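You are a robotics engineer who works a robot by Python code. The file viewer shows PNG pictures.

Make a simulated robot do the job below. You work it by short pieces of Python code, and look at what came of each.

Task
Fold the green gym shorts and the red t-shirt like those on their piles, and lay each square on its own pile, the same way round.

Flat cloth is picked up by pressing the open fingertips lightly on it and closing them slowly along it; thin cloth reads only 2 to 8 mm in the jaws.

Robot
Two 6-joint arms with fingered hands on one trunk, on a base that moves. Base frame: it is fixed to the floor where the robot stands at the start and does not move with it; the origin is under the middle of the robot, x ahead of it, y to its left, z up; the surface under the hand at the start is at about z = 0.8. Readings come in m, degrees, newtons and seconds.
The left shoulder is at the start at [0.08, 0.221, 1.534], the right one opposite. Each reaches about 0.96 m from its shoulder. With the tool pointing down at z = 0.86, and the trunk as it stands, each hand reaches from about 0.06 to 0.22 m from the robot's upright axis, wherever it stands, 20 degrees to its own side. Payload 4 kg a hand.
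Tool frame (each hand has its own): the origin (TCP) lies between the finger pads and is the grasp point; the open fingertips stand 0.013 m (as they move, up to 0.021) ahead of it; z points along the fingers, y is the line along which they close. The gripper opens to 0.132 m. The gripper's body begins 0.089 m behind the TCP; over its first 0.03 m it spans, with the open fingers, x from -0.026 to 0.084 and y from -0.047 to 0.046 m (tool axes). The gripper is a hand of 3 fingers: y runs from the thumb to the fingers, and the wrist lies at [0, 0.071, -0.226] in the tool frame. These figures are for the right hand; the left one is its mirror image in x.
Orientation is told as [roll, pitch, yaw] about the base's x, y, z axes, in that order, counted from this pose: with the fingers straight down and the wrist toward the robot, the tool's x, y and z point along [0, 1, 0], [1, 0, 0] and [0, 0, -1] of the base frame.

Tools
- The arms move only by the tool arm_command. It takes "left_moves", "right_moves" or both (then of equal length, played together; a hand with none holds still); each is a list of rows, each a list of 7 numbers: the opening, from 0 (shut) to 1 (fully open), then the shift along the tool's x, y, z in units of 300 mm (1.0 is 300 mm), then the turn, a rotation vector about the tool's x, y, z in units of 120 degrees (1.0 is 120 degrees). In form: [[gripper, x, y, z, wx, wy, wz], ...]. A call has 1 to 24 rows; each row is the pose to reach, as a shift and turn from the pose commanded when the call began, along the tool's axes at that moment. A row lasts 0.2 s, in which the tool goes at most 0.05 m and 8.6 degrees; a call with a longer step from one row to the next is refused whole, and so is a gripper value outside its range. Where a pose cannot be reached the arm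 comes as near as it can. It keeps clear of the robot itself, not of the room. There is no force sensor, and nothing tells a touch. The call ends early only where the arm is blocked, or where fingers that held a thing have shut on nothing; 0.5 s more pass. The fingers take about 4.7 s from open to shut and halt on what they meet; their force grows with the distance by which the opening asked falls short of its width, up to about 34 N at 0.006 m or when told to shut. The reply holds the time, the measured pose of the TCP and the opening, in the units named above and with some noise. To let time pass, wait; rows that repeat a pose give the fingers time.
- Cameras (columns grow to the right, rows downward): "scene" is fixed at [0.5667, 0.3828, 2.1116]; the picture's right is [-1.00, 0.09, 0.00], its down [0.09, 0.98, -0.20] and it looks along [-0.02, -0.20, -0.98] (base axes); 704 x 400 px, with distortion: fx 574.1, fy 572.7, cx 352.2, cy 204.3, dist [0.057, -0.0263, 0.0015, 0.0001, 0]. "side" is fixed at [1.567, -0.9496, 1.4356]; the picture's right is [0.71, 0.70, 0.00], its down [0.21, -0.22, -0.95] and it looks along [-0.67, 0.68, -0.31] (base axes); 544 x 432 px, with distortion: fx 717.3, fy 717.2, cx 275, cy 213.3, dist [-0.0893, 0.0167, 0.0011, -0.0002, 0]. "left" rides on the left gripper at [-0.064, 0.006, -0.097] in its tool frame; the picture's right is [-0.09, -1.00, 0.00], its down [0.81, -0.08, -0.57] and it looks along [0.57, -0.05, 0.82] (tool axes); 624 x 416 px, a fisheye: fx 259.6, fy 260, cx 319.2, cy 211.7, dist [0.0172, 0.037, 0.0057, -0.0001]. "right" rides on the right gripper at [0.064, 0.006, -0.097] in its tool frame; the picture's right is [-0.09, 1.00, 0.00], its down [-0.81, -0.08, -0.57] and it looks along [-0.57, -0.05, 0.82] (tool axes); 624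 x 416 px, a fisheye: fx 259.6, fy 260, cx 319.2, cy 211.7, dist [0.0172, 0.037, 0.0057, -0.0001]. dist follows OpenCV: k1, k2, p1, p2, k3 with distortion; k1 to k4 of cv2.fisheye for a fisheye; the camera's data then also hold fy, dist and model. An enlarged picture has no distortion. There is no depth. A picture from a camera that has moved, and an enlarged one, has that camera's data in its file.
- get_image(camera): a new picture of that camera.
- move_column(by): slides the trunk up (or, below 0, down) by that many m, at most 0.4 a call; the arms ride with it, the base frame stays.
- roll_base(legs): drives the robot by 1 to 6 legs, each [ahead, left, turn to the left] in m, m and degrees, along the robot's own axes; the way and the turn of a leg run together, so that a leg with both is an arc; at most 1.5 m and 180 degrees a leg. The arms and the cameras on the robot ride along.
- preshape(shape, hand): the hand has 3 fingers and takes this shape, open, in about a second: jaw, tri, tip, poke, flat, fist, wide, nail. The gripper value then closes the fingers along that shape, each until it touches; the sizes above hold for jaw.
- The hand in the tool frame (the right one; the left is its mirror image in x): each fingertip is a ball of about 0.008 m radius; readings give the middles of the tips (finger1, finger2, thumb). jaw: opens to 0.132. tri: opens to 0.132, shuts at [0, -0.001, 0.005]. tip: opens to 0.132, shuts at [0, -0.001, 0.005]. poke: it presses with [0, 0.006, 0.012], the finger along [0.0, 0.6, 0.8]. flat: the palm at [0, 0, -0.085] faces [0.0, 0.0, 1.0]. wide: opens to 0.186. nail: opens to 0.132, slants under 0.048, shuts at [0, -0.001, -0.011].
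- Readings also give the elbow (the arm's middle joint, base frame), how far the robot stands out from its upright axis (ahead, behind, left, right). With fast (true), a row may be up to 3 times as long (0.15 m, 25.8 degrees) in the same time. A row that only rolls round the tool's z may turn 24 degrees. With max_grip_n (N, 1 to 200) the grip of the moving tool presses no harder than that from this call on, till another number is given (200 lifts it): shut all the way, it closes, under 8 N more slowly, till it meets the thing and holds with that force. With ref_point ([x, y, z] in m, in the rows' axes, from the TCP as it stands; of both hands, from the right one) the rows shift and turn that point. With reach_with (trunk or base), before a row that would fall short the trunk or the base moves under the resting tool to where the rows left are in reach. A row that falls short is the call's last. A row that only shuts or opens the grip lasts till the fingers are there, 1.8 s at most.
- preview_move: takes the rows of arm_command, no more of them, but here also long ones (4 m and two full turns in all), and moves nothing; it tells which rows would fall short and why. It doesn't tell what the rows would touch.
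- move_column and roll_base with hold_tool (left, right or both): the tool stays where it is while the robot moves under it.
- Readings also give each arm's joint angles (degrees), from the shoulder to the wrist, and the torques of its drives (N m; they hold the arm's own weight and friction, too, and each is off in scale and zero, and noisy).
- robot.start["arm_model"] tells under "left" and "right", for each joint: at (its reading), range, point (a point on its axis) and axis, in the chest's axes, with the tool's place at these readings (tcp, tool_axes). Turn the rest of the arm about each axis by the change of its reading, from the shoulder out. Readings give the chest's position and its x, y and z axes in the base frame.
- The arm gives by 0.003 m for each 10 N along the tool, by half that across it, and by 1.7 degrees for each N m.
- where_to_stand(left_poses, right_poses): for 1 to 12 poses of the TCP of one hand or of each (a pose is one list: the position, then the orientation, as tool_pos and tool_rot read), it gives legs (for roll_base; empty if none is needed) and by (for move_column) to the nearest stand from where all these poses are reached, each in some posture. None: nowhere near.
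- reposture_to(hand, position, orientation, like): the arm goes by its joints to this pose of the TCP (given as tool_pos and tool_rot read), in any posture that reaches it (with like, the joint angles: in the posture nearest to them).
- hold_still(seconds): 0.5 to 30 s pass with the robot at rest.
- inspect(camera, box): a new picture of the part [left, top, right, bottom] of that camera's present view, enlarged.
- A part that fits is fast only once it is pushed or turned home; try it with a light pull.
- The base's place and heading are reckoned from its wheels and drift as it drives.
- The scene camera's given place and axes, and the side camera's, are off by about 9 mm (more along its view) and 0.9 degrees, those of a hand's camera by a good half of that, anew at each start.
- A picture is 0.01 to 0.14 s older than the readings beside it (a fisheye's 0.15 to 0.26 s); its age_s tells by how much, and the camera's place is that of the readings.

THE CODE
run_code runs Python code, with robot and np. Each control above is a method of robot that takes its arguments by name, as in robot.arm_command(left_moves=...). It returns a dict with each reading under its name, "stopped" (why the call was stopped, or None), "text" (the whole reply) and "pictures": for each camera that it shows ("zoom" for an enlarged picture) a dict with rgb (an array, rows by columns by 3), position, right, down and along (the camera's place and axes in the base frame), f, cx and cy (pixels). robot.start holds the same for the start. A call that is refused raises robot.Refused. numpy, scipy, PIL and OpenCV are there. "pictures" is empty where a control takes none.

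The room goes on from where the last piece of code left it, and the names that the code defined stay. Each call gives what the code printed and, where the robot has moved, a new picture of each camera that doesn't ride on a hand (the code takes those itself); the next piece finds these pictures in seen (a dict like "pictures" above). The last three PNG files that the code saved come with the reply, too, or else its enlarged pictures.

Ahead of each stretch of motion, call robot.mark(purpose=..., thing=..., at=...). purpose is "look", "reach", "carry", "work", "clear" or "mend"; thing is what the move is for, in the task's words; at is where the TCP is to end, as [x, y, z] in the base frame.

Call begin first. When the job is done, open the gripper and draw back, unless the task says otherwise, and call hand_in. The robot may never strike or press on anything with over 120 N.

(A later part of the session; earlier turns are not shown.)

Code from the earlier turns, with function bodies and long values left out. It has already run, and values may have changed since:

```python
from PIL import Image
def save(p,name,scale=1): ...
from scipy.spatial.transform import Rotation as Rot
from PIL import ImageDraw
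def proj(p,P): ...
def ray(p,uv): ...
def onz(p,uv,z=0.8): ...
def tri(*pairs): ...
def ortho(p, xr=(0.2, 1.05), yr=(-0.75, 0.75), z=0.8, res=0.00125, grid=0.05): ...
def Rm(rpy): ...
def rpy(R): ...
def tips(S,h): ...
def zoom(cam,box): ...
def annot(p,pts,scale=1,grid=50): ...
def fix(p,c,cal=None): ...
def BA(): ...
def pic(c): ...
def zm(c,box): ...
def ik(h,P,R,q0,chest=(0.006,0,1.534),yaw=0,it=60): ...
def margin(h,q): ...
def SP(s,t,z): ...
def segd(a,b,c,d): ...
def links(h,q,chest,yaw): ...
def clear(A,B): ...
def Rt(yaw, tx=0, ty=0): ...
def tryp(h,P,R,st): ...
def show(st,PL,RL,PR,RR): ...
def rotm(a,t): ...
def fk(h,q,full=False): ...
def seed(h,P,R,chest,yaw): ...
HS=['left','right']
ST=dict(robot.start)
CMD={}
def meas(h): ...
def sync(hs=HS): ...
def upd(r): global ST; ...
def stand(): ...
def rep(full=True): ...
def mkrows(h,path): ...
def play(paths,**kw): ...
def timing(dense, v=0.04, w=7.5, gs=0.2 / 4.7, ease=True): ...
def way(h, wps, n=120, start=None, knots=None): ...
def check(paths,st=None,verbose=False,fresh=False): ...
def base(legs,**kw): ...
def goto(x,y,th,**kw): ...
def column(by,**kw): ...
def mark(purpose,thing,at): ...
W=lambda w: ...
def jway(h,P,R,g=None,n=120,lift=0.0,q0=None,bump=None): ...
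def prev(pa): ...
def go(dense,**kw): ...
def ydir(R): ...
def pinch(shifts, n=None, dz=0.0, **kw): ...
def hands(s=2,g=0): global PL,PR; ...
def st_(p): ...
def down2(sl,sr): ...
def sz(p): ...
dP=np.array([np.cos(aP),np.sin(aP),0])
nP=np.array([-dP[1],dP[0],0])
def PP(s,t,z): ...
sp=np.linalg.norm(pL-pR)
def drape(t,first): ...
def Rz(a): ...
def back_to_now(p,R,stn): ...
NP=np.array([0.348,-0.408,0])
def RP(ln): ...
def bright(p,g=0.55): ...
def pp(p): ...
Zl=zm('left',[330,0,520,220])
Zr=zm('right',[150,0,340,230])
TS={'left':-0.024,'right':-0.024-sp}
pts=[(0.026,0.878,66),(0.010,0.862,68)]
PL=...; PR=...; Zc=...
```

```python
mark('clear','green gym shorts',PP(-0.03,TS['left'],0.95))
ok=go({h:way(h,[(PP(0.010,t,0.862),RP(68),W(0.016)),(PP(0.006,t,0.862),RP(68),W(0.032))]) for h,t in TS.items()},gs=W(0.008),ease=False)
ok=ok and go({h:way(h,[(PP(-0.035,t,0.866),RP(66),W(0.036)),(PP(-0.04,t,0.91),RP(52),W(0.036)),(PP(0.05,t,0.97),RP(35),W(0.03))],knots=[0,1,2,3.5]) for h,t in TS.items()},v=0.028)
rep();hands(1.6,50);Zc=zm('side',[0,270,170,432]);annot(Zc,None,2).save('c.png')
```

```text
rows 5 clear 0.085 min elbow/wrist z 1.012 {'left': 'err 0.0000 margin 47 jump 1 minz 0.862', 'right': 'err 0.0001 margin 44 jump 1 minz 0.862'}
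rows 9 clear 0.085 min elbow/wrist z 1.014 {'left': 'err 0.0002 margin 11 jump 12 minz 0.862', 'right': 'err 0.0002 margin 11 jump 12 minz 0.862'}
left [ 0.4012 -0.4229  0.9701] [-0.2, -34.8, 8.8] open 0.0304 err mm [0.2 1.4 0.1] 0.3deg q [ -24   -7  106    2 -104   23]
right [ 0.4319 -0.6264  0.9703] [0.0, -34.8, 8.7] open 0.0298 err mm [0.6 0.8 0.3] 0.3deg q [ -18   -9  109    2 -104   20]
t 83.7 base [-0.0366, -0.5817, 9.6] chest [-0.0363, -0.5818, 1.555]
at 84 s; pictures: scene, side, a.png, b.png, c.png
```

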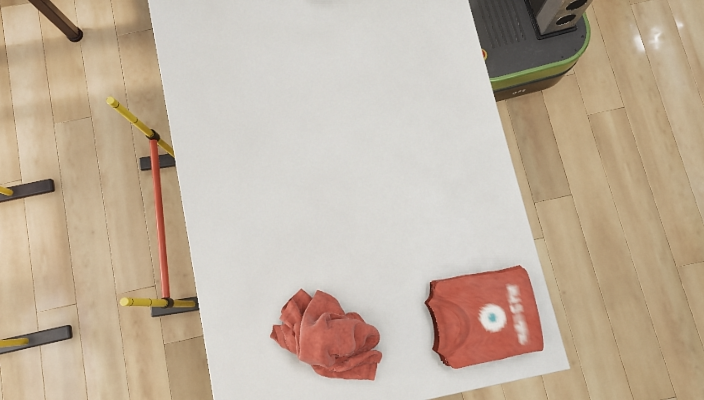

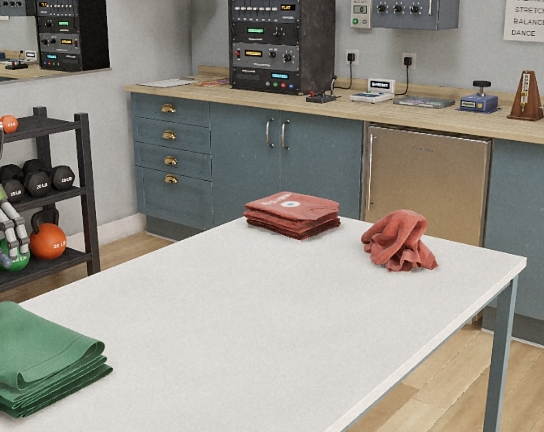

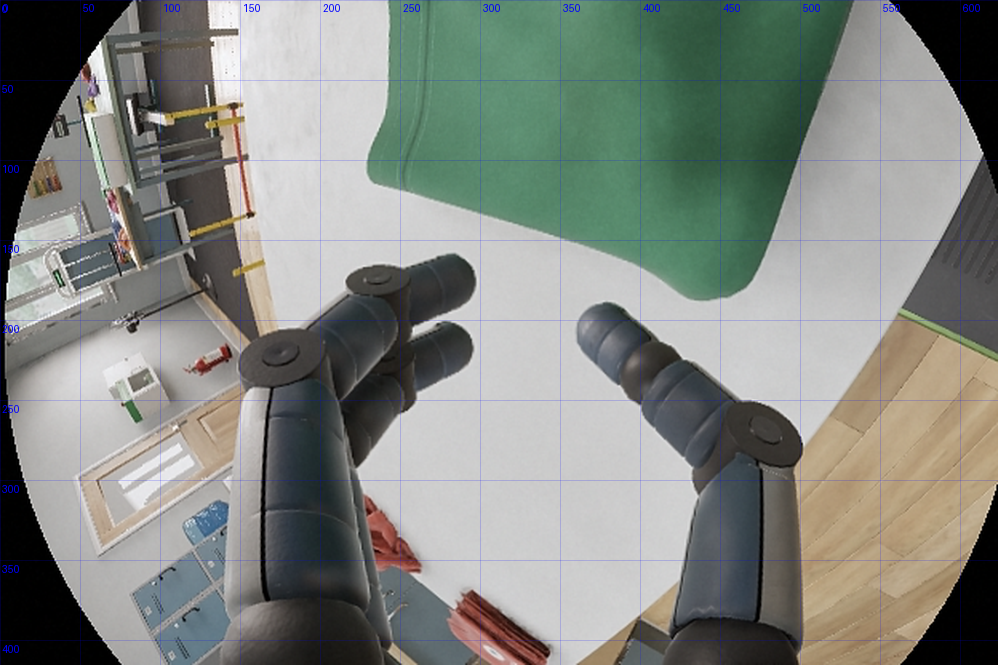

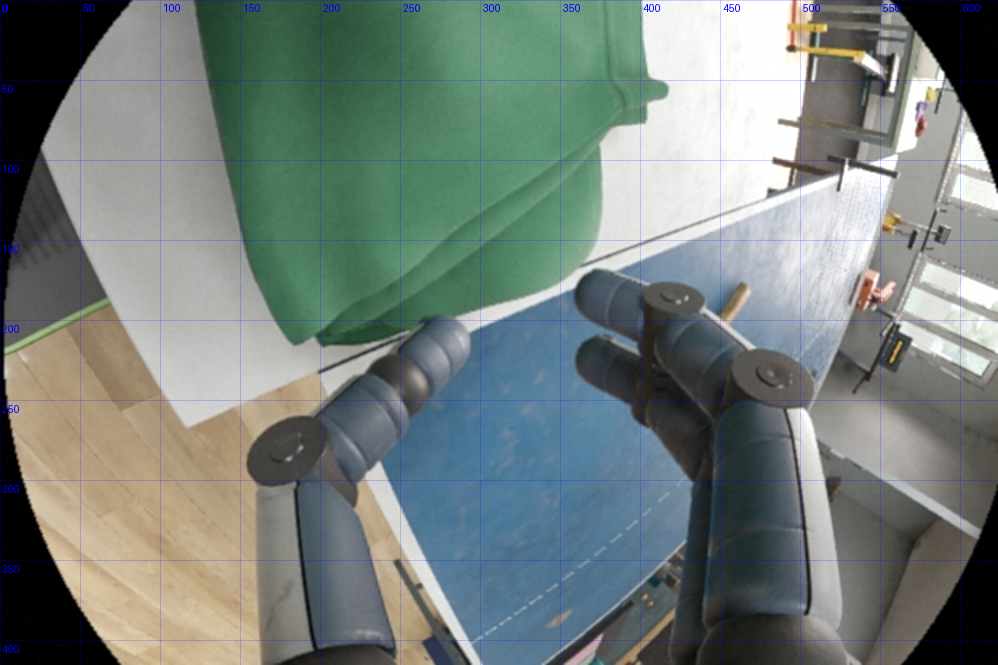

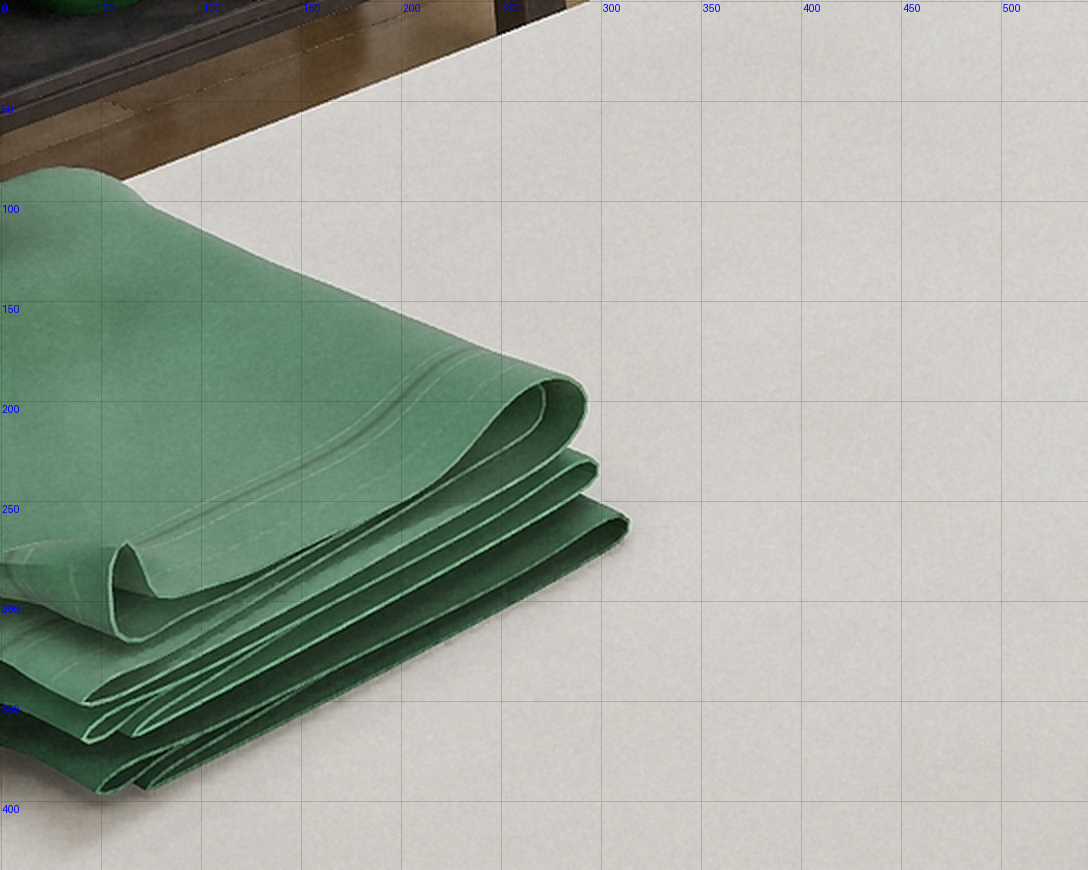

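```python
Zr=zm('right',[170,20,430,240]);annot(bright(Zr,0.8),None,1.8).save('a.png')
A=ortho(PL,xr=(0.28,0.7),yr=(-0.76,-0.34),res=0.0007,z=0.84);B=ortho(PR,xr=(0.28,0.7),yr=(-0.76,-0.34),res=0.0007,z=0.835)
im=Image.new('RGB',(A.width*2,A.height));im.paste(A,(0,0));im.paste(B,(A.width,0))
d=ImageDraw.Draw(im)
out=[(0.348,-0.412),(0.610,-0.368),(0.638,-0.559),(0.598,-0.567),(0.385,-0.69),(0.348,-0.412)];out2=[(0.385,-0.69),(0.579,-0.686),(0.59,-0.6)]
for off in (0,A.width):
    for o_ in (out,out2): d.line([((-0.34-y)/0.0007+off,(0.7-x)/0.0007) for x,y in o_],fill=(255,0,0),width=1)
im.save('b.png')
print('apex',tri((Zc,(62,272)),(PR,(416,56))),'lower corner',tri((Zc,(41,350)),(PR,(403,77))),'centre loop',tri((Zc,(278,188)),(PL,(229,103))))
```

```text
apex (array([ 0.62339216, -0.53575564,  0.86932147]), [0.0005, 0.0005]) lower corner (array([ 0.64331024, -0.56138047,  0.83863304]), [0.0012, 0.0012]) centre loop (array([ 0.61428868, -0.38746013,  0.8617428 ]), [0.0013, 0.0013])
at 84 s; pictures: a.png, b.png
```

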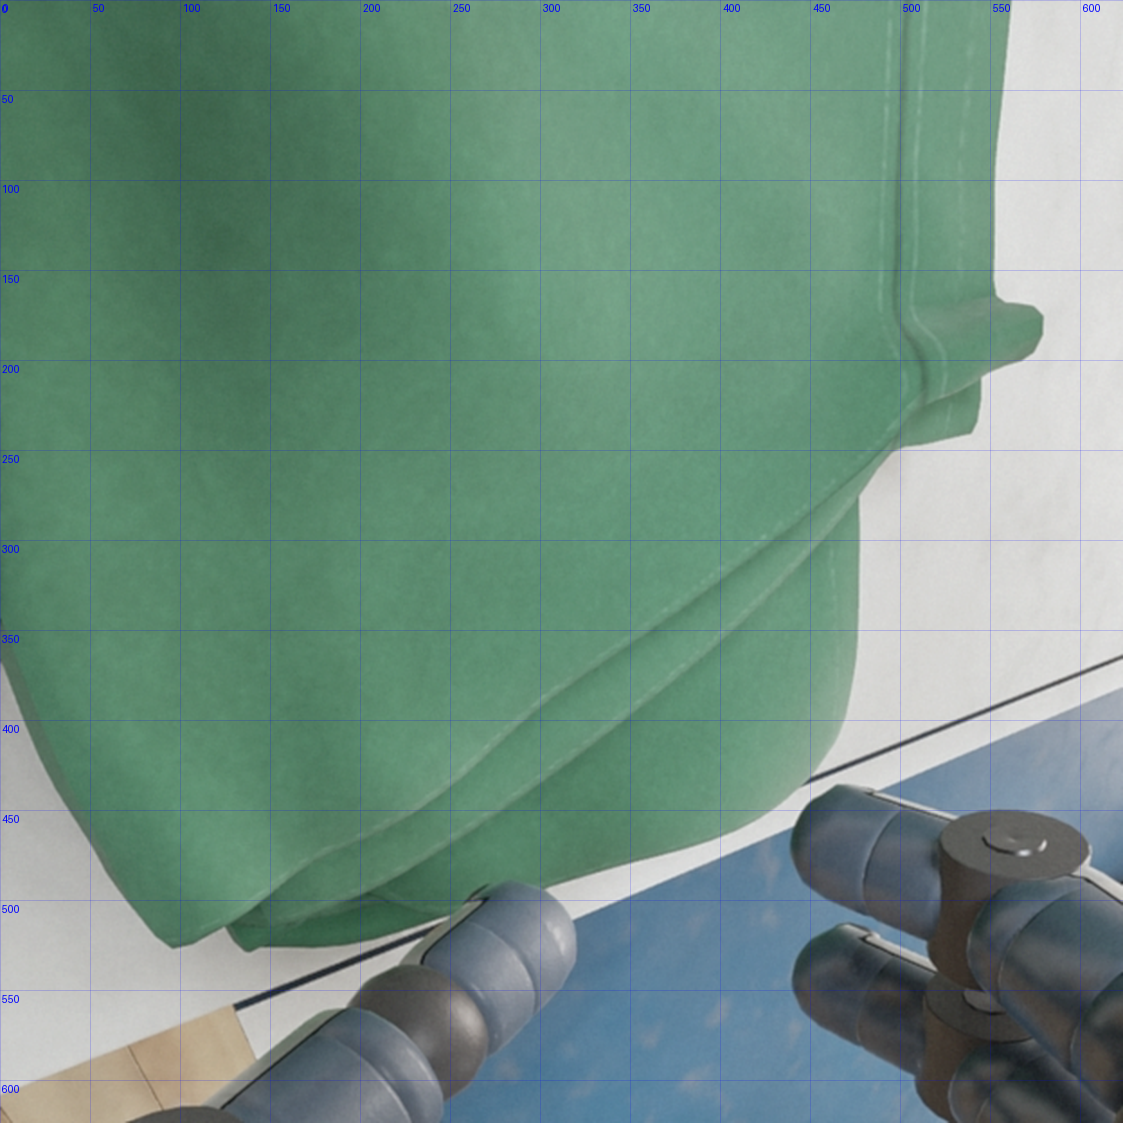

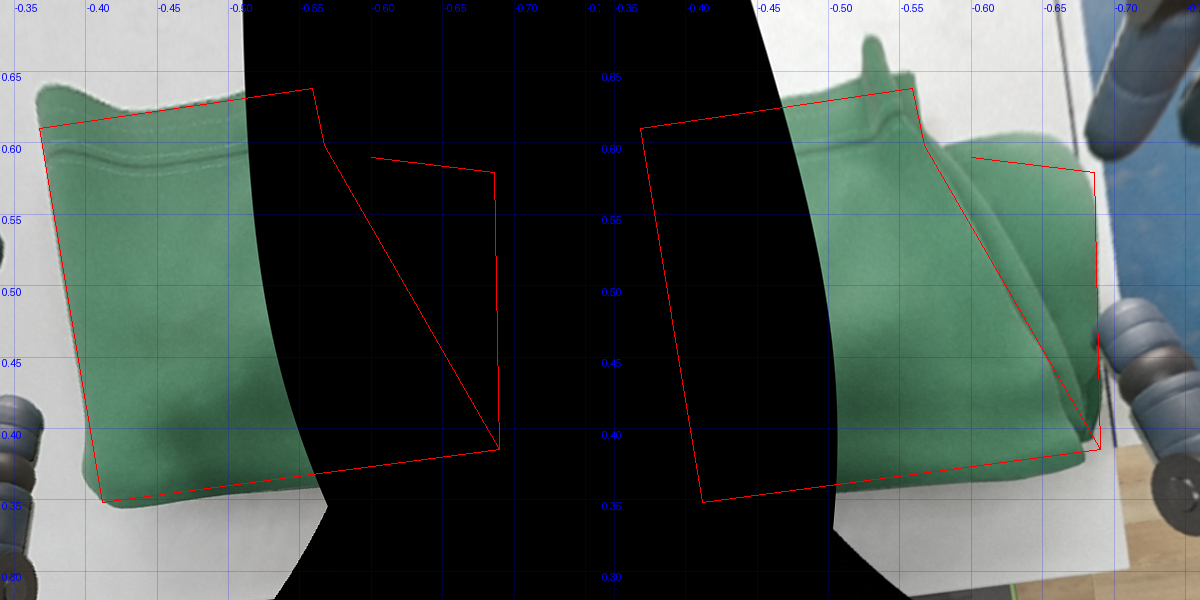

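```python
def thumb_at(h,P,R): return np.array(P)-R@np.array(ST[h+'_fingertips'][2])+[0,0,0.008]
RLp=Rz(8.5)@Rt(0,-20,28);RRp=Rz(8.5)@Rt(0,15,28)
pin=lambda z: thumb_at('left',PP(0.205,-0.035,z),RLp)
stk=lambda t,z: thumb_at('right',PP(0.25,t,z),RRp)
for h,R,p in (('left',RLp,pin(0.838)),('right',RRp,stk(-0.135,0.846))): print((p+np.array(ST[h+'_fingertips'])@R.T)[:,2]-0.008)
print(pp(np.array([0.6234,-0.5358,0.869])),pp(np.array([0.6433,-0.5614,0.8386])))
mark('mend','green gym shorts',stk(-0.2,0.84))
tq0={h:np.array(ST[h+'_joint torques']) for h in HS}
if go({'left':way('left',[(pin(0.885),RLp),(pin(0.855),RLp),(pin(0.836),RLp)],knots=[0,3,4,5]),'right':way('right',[(stk(-0.14,0.895),RRp),(stk(-0.136,0.868),RRp),(stk(-0.136,0.848),RRp)],knots=[0,3,4,5])},v=0.022):
    rep();print(tips(ST,'left')[2]-[0,0,.008],tips(ST,'right')[2]-[0,0,.008]);annot(zm('side',[0,270,170,432]),None,2,0).save('c.png');annot(pic('right'),None,1.6,0).save('b.png')
```

```text
[0.86316859 0.85487386 0.838     ]
[0.87053559 0.86537433 0.846     ]
[ 0.253 -0.167  0.869] [ 0.269 -0.195  0.839]
rows 15 clear 0.048 min elbow/wrist z 1.077 {'left': 'err 0.0001 margin 11 jump 10 minz 0.858', 'right': 'err 0.0139 margin 11 jump 14 minz 0.871'}
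right hand would fall short: row 14, 15 (row 14: the arm is stretched; short by 0.007 m and 0.0 degrees; the last pose is in reach with the trunk moved by -0.15 m; with reach_with the robot looks for a place from which the rows are in reach)
left fingertips at the last pose, as now bent (base frame): [[0.597, -0.413, 0.868], [0.596, -0.39, 0.86], [0.556, -0.411, 0.844]]
right fingertips at the last pose, as now bent (base frame): [[0.656, -0.49, 0.88], [0.661, -0.513, 0.875], [0.616, -0.505, 0.857]]
at 84 s; pictures: scene, side
```

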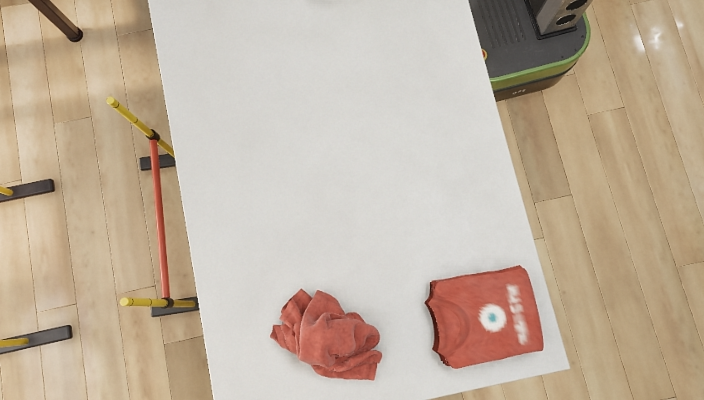

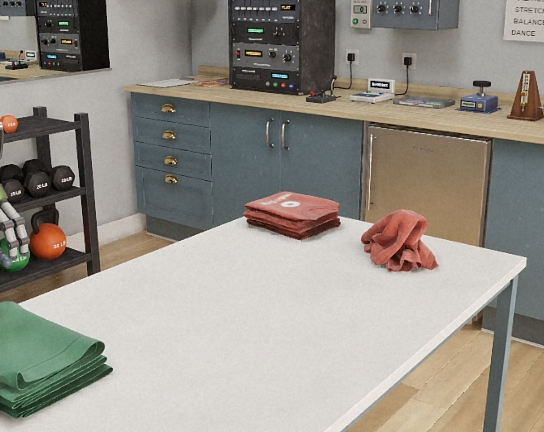

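```python
column(-0.055)
RLp=Rz(8.5)@Rt(0,-20,32);RRp=Rz(8.5)@Rt(0,15,32)
if go({'left':way('left',[(pin(0.885),RLp),(pin(0.855),RLp),(pin(0.836),RLp)],knots=[0,3,4,5]),'right':way('right',[(stk(-0.14,0.89),RRp),(stk(-0.136,0.868),RRp),(stk(-0.136,0.848),RRp)],knots=[0,3,4,5])},v=0.025):
    rep();print(tips(ST,'left')[2]-[0,0,.008],tips(ST,'right')[2]-[0,0,.008]);annot(zm('side',[0,270,170,432]),None,2,0).save('c.png');annot(pic('right'),None,1.6,0).save('b.png')
```

```text
rows 13 clear 0.048 min elbow/wrist z 1.074 {'left': 'err 0.0001 margin 11 jump 6 minz 0.859', 'right': 'err 0.0000 margin 11 jump 8 minz 0.873'}
left [ 0.5728 -0.4065  0.8613] [-22.4, -31.5, 14.8] open 0.03 err mm [-0.1 -0.6  1.9] 0.3deg q [ -8  20  62  19 -89  -2]
right [ 0.6346 -0.506   0.873 ] [16.6, -32.0, 3.5] open 0.0298 err mm [-0.2 -0.3  0.2] 0.5deg q [-13  30  50  15 -84   7]
t 88.2 base [-0.0366, -0.5817, 9.6] chest [-0.0355, -0.5815, 1.5002]
[ 0.55609733 -0.41189906  0.83769196] [ 0.61669301 -0.50620976  0.84908914]
at 88 s; pictures: scene, side, c.png, b.png
```

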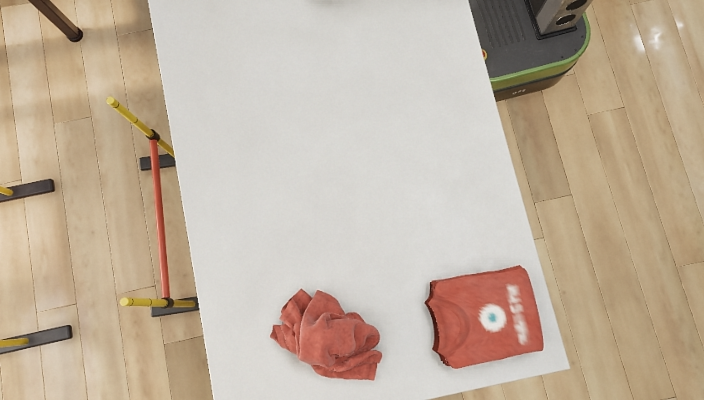

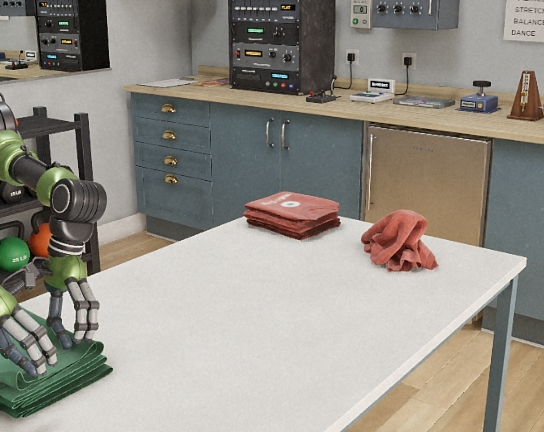

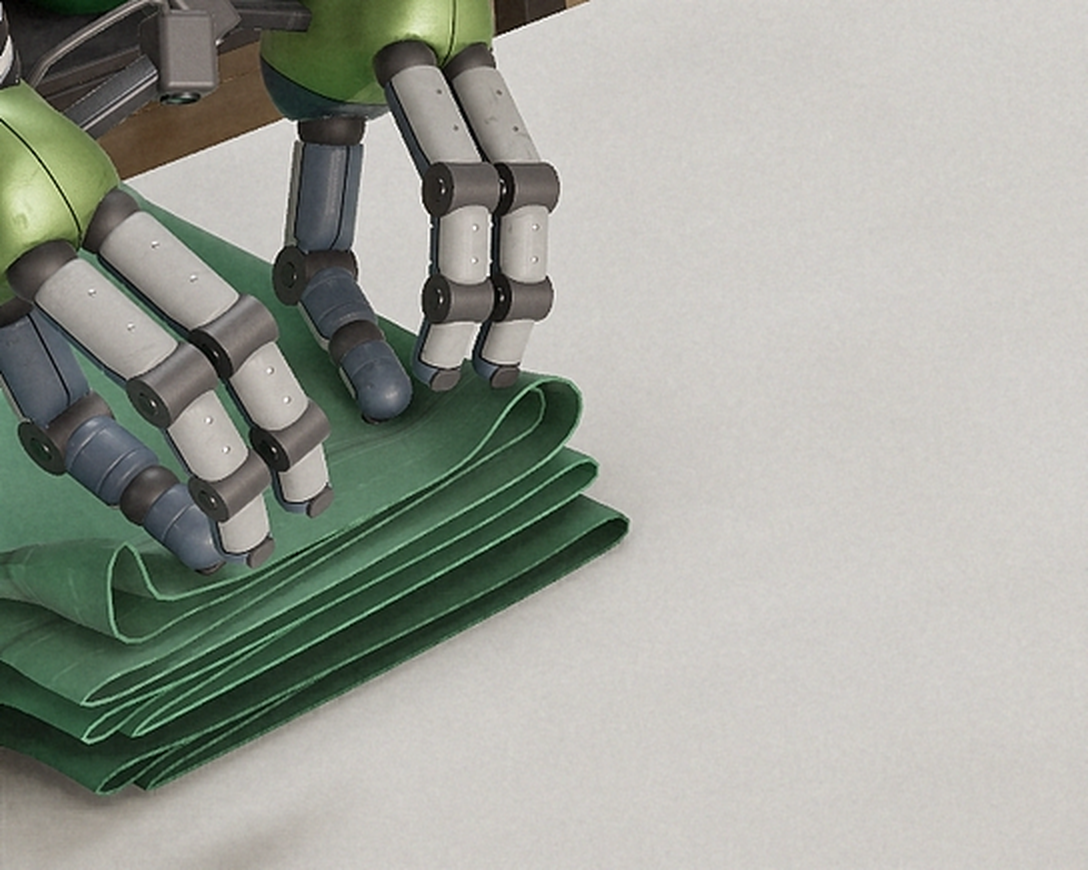

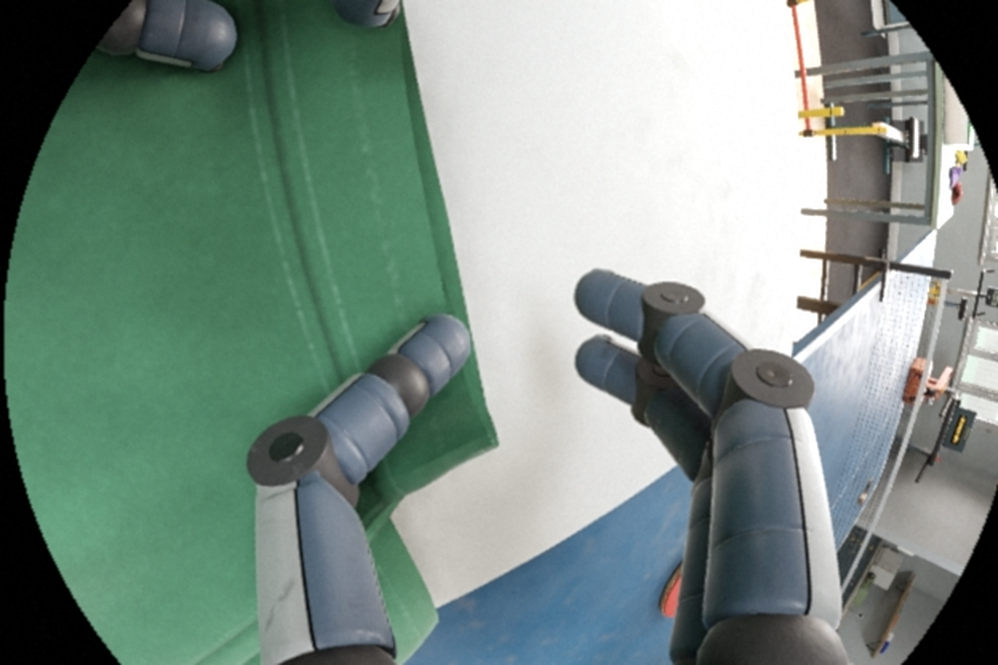

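```python
go({'right':way('right',[(stk(-0.152,0.8435)-0.003*dP,),(stk(-0.175,0.841)-0.003*dP,),(stk(-0.198,0.839)-0.003*dP,)])},v=0.01)
rep();annot(zm('side',[0,300,140,432]),None,1.6,0).save('a.png')
mark('clear','green gym shorts',CMD['right'][0]+[0,0,0.08])
go({'right':way('right',[(CMD['right'][0]+[0,-0.008,0.025],),(CMD['right'][0]+[-0.01,-0.03,0.09],)]),'left':way('left',[(CMD['left'][0]+[0,0,0.01],),(CMD['left'][0]+[-0.01,0.02,0.1],)])},v=0.03)
rep();annot(zm('side',[0,290,140,432]),None,1.6,0).save('c.png')
```

```text
rows 8 clear 0.051 min elbow/wrist z 1.080 {'right': 'err 0.0001 margin 30 jump 3 minz 0.863'}
left [ 0.5735 -0.4062  0.8624] [-22.5, -31.5, 14.8] open 0.0292 err mm [ 0.6 -0.3  3. ] 0.3deg q [ -8  20  62  19 -89  -2]
right [ 0.6396 -0.567   0.8633] [16.7, -32.0, 3.5] open 0.0296 err mm [0.  0.  0.5] 0.5deg q [ -7  27  53  14 -86   1]
t 90.3 base [-0.0366, -0.5817, 9.6] chest [-0.0356, -0.5817, 1.5002]
rows 6 clear 0.108 min elbow/wrist z 1.079 {'right': 'err 0.0001 margin 11 jump 7 minz 0.875', 'left': 'err 0.0001 margin 9 jump 6 minz 0.864'}
left [ 0.5622 -0.3864  0.9596] [-22.3, -31.5, 14.8] open 0.0302 err mm [-0.7 -0.5  0.2] 0.2deg q [  -5   17   84   19 -107    2]
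right [ 0.6291 -0.5966  0.9525] [16.6, -32.0, 3.6] open 0.0296 err mm [-0.5  0.4 -0.3] 0.5deg q [  -4   21   77   14 -104    3]
t 92.0 base [-0.0366, -0.5817, 9.6] chest [-0.0349, -0.5815, 1.5002]
at 92 s; pictures: scene, side, a.png, c.png
```

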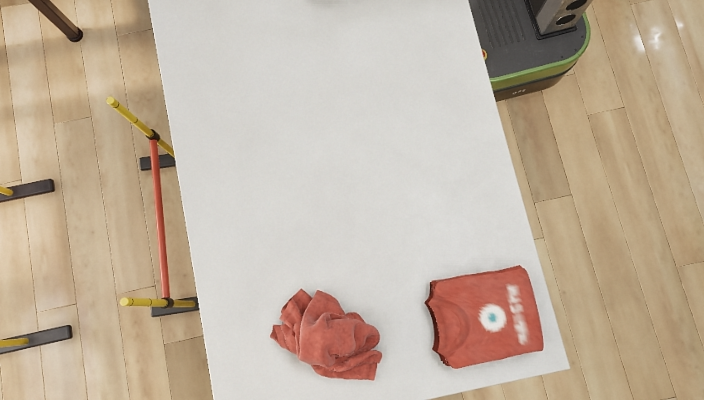

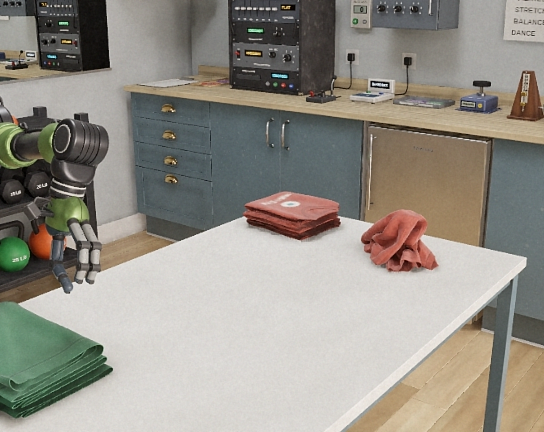

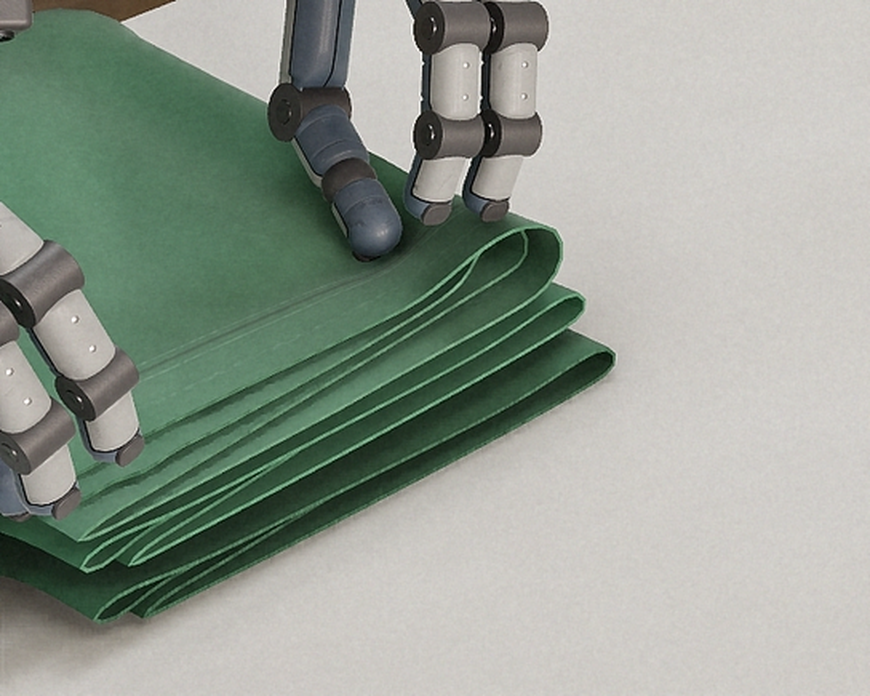

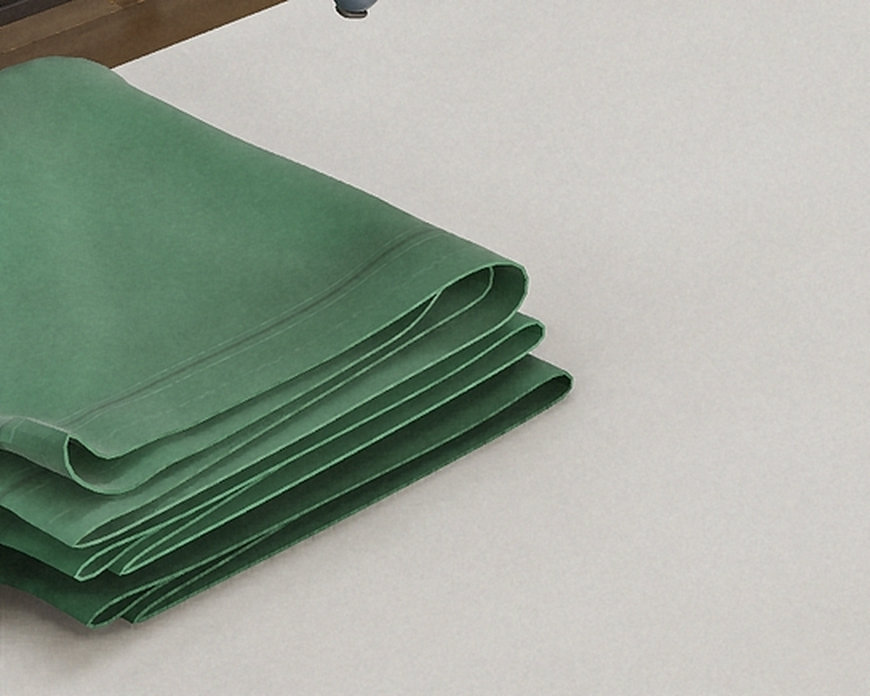

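```python
Sa=zm('scene',[262,285,392,385]);annot(bright(Sa,0.85),None,2.2).save('a.png')
Sb=zm('side',[355,200,445,275]);annot(bright(Sb,0.85),None,2.5).save('b.png')
Sc=zm('scene',[262,284,340,350]);annot(bright(Sc,0.85),None,2.2).save('c.png')
```

```text
at 92 s; pictures: a.png, b.png, c.png
```

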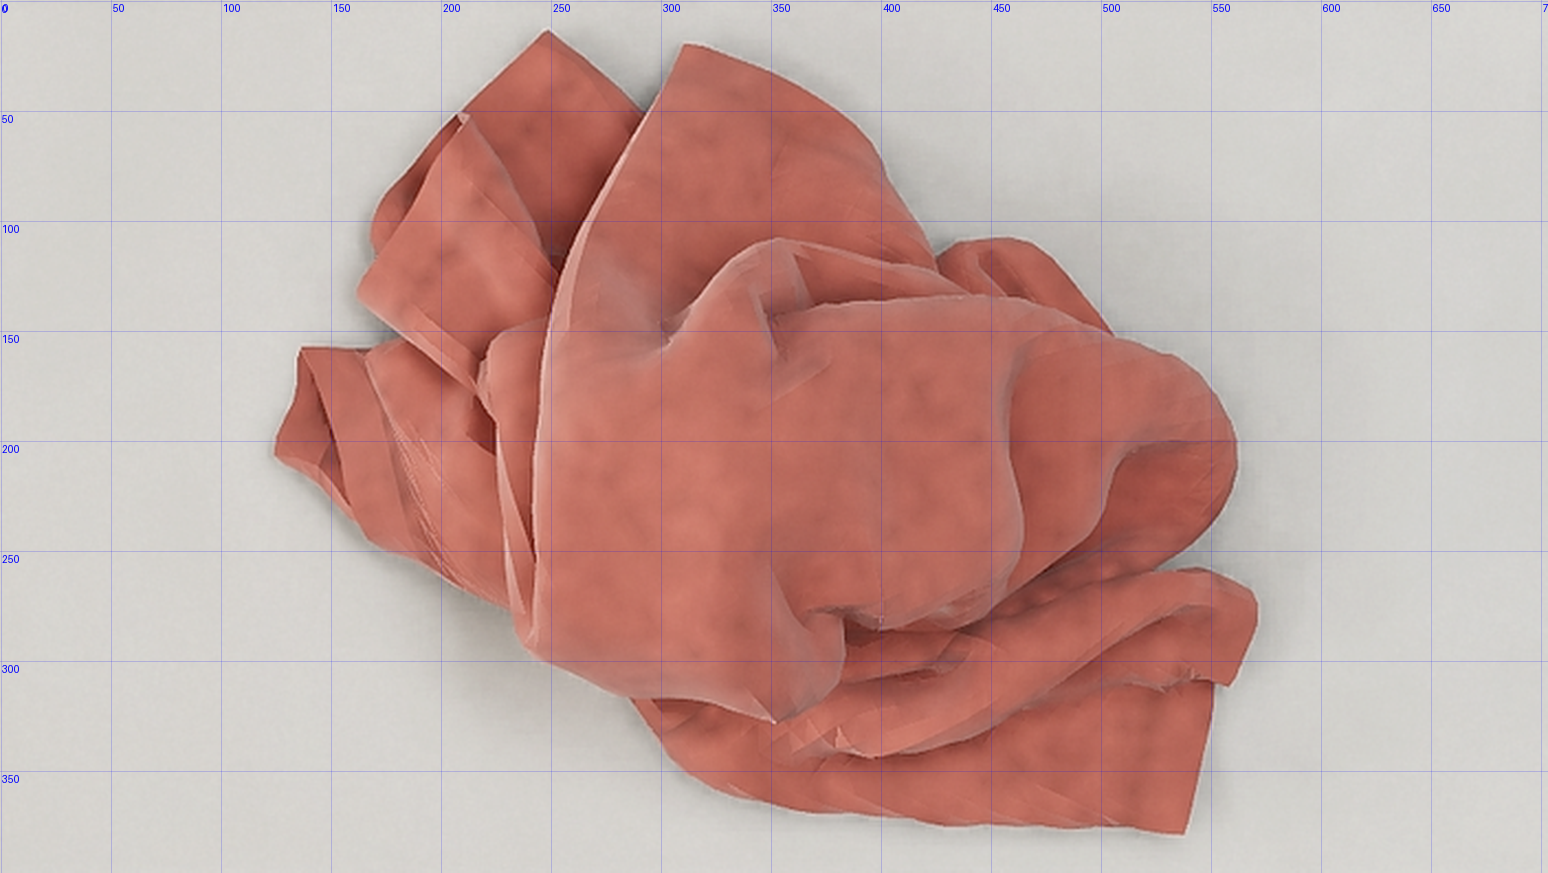

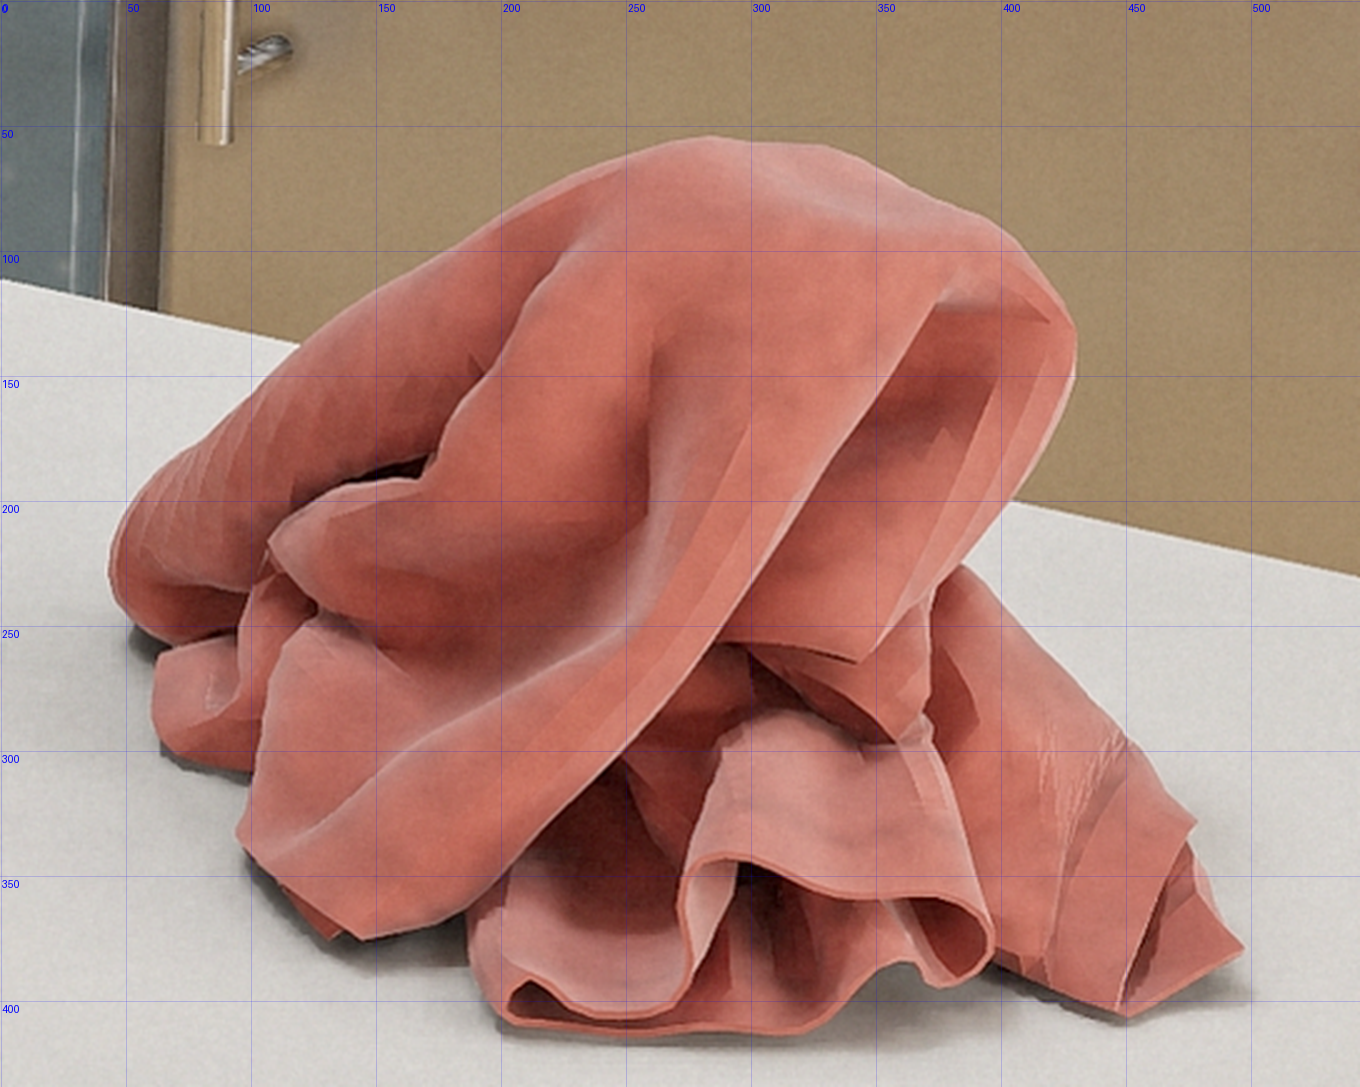

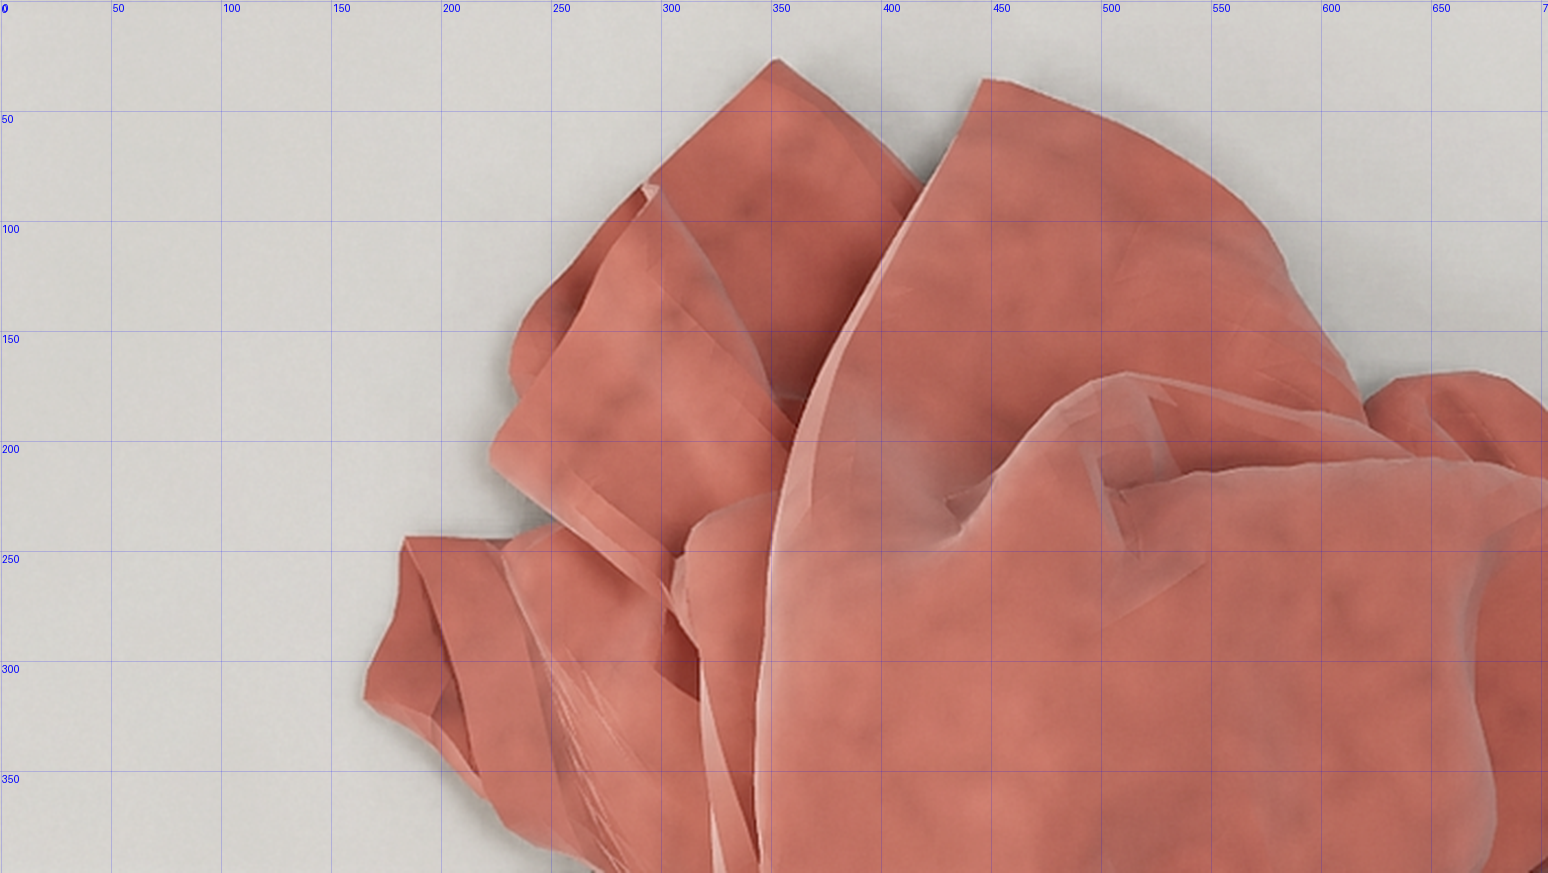

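```python
for n,a,b in [('cuff corner',(248,14),(200,404)),('cuff arch',(210,51),(283,343)),('cuff other',(162,131),(396,372)),('collar a',(137,157),(447,403)),('collar tip',(124,205),(497,378)),('flap',(312,20),(143,374)),('top',(243,290),(428,130))]:
    X,e=tri((Sa,a),(Sb,b));print(n,X.round(3),e)
for uv in [(537,378),(551,311),(570,275),(400,371),(310,348)]: print(uv,onz(Sa,uv,0.805).round(3))
ortho(Sa,xr=(0.5,0.8),yr=(0.29,0.58),res=0.0003,z=0.81,grid=0.02).save('a.png')
annot(bright(zm('scene',[335,335,392,385]),0.85),None,1.6,0).save('b.png')
for st in [(0.09,0.14,10,1.38),(0.1,0.12,20,1.40),(0.12,0.14,0,1.36),(0.14,0.14,8,1.40)]:
    show(st,[0.57,0.52,0.815],Rt(95),[0.712,0.35,0.815],Rt(-42))
    show(st,[0.57,0.52,0.815],Rt(-85),[0.712,0.35,0.815],Rt(138))
```

```text
cuff corner [0.697 0.327 0.804] [0.0001, 0.0001]
cuff arch [0.718 0.347 0.83 ] [0.002, 0.002]
cuff other [0.748 0.386 0.814] [0.0004, 0.0004]
collar a [0.765 0.399 0.802] [0.0004, 0.0004]
collar tip [0.772 0.424 0.808] [0.0, 0.0]
flap [0.662 0.334 0.805] [0.0009, 0.0009]
top [0.703 0.47  0.885] [0.0011, 0.0011]
(537, 378) [0.556 0.536 0.805]
(551, 311) [0.545 0.502 0.805]
(570, 275) [0.533 0.484 0.805]
(400, 371) [0.63  0.525 0.805]
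(310, 348) [0.677 0.509 0.805]
(0.09, 0.14, 10, 1.38) L [  17   17   80   39 -110   78] 0.000 R [-23  60   6  38 -80  64] 0.036 clear 0.112 elb z 1.03 1.23
(0.09, 0.14, 10, 1.38) L [   0   12   87  -40  -94 -100] 0.000 R [-35  59   7 -42 -70 -76] 0.018 clear -0.023 elb z 1.02 1.22
(0.1, 0.12, 20, 1.4) L [   7   23   68   38 -105   74] 0.000 R [-15  48  25  39 -85  70] 0.009 clear 0.111 elb z 1.07 1.18
(0.1, 0.12, 20, 1.4) L [ -9  17  77 -40 -89 -98] 0.000 R [-28  47  26 -41 -77 -79] 0.000 clear -0.022 elb z 1.05 1.17
(0.12, 0.14, 0, 1.36) L [  32    9   95   40 -115   78] 0.018 R [-34  62   6  38 -81  66] 0.040 clear 0.112 elb z 1.00 1.22
(0.12, 0.14, 0, 1.36) L [  13    2  103  -40  -97 -106] 0.000 R [-46  61   6 -42 -71 -77] 0.023 clear -0.023 elb z 0.99 1.21
(0.14, 0.14, 8, 1.4) L [  22    9   88   39 -111   75] 0.000 R [-28  56   9  39 -78  65] 0.018 clear 0.112 elb z 1.04 1.22
(0.14, 0.14, 8, 1.4) L [   4    3   95  -40  -92 -100] 0.000 R [-40  52  17 -42 -74 -76] 0.000 clear -0.022 elb z 1.03 1.20
at 92 s; pictures: a.png, b.png
```

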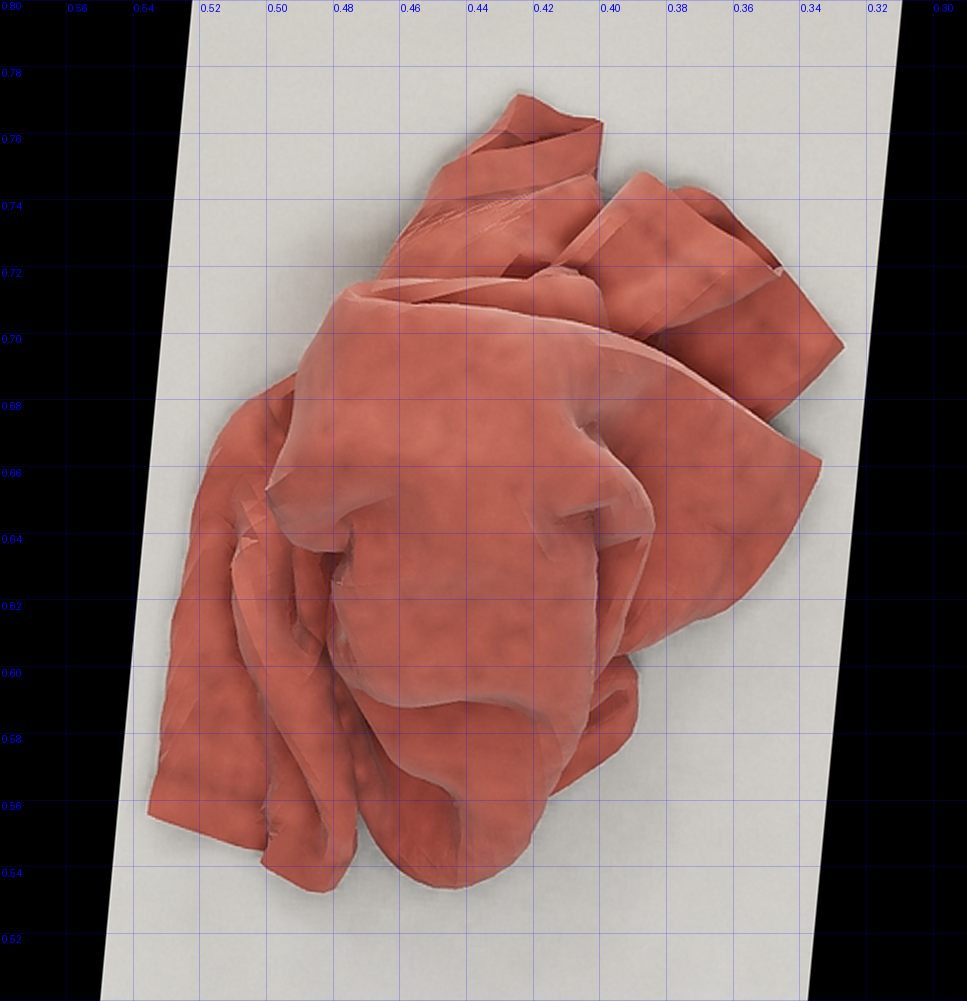

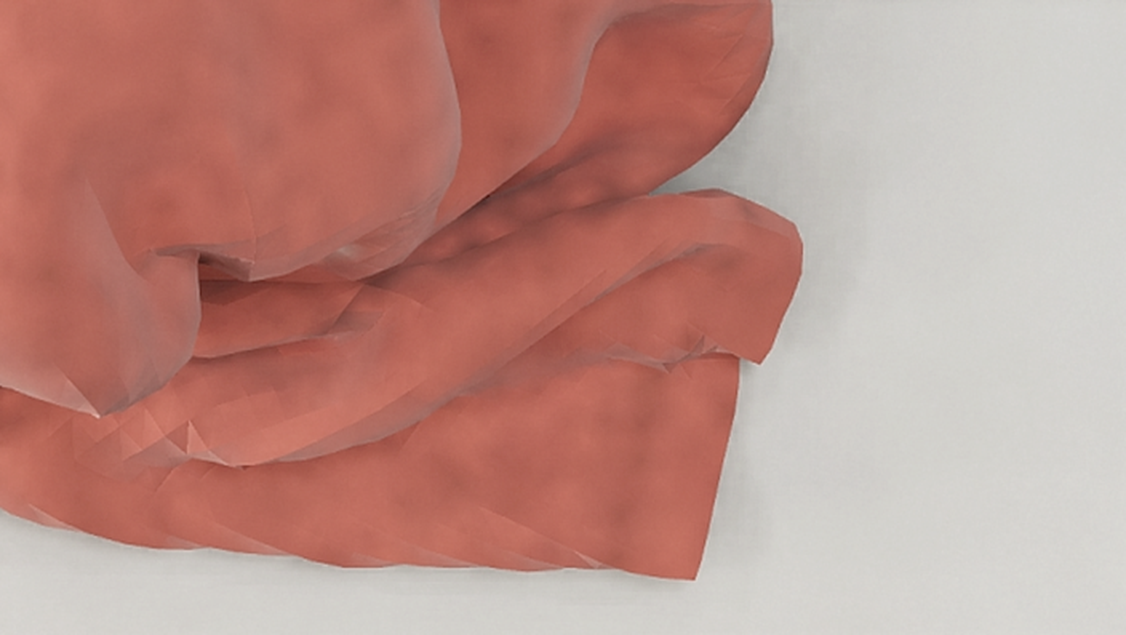

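```python
o_,d_=ray(Sb,(283,55));print('heap top',[(o_+d_*(y-o_[1])/d_[1]).round(3) for y in (0.42,0.46,0.49)],'lowest tip',tips(ST,'left')[:,2].min()-0.008)
def Rl(yaw,az,lean):
    # yaw, then lean so that the fingers point toward azimuth az
    a=np.radians(az);return Rot.from_rotvec(np.radians(lean)*np.array([np.sin(a),-np.cos(a),0])).as_matrix()@Rm([0,0,yaw])
gB=np.array([0.667,0.506,0.814]);RB=Rl(157,-113,8)
gA=np.array([0.729,0.371,0.816]);RA=Rl(-40,60,14)
for st in [(0.12,0.12,20,1.36),(0.12,0.12,20,1.39)]: show(st,gB,RB,gA,RA)
mark('reach','red t-shirt',gB)
goto(0.12,0.12,20);rep()
```

```text
heap top [array([0.665, 0.42 , 0.921]), array([0.638, 0.46 , 0.906]), array([0.618, 0.49 , 0.895])] lowest tip 0.9349124998128324
(0.12, 0.12, 20, 1.36) L [  3  26  70  34 -73 134] 0.000 R [-15  37  50  44 -88  68] 0.000 clear 0.067 elb z 1.04 1.09
(0.12, 0.12, 20, 1.39) L [  3  26  65  35 -69 131] 0.000 R [-15  39  42  45 -84  63] 0.000 clear 0.067 elb z 1.07 1.12
left [0.6738 0.418  0.9592] [-22.3, -31.5, 25.4] open 0.0302 err mm [0. 0. 0.] 0.0deg q [  -5   17   83   19 -106    2]
right [0.7786 0.2232 0.9527] [16.6, -32.0, 14.3] open 0.0296 err mm [0. 0. 0.] 0.0deg q [  -4   21   77   14 -104    3]
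t 96.4 base [0.1174, 0.1112, 20.2] chest [0.1227, 0.1154, 1.5002]
at 96 s; pictures: scene, side
```

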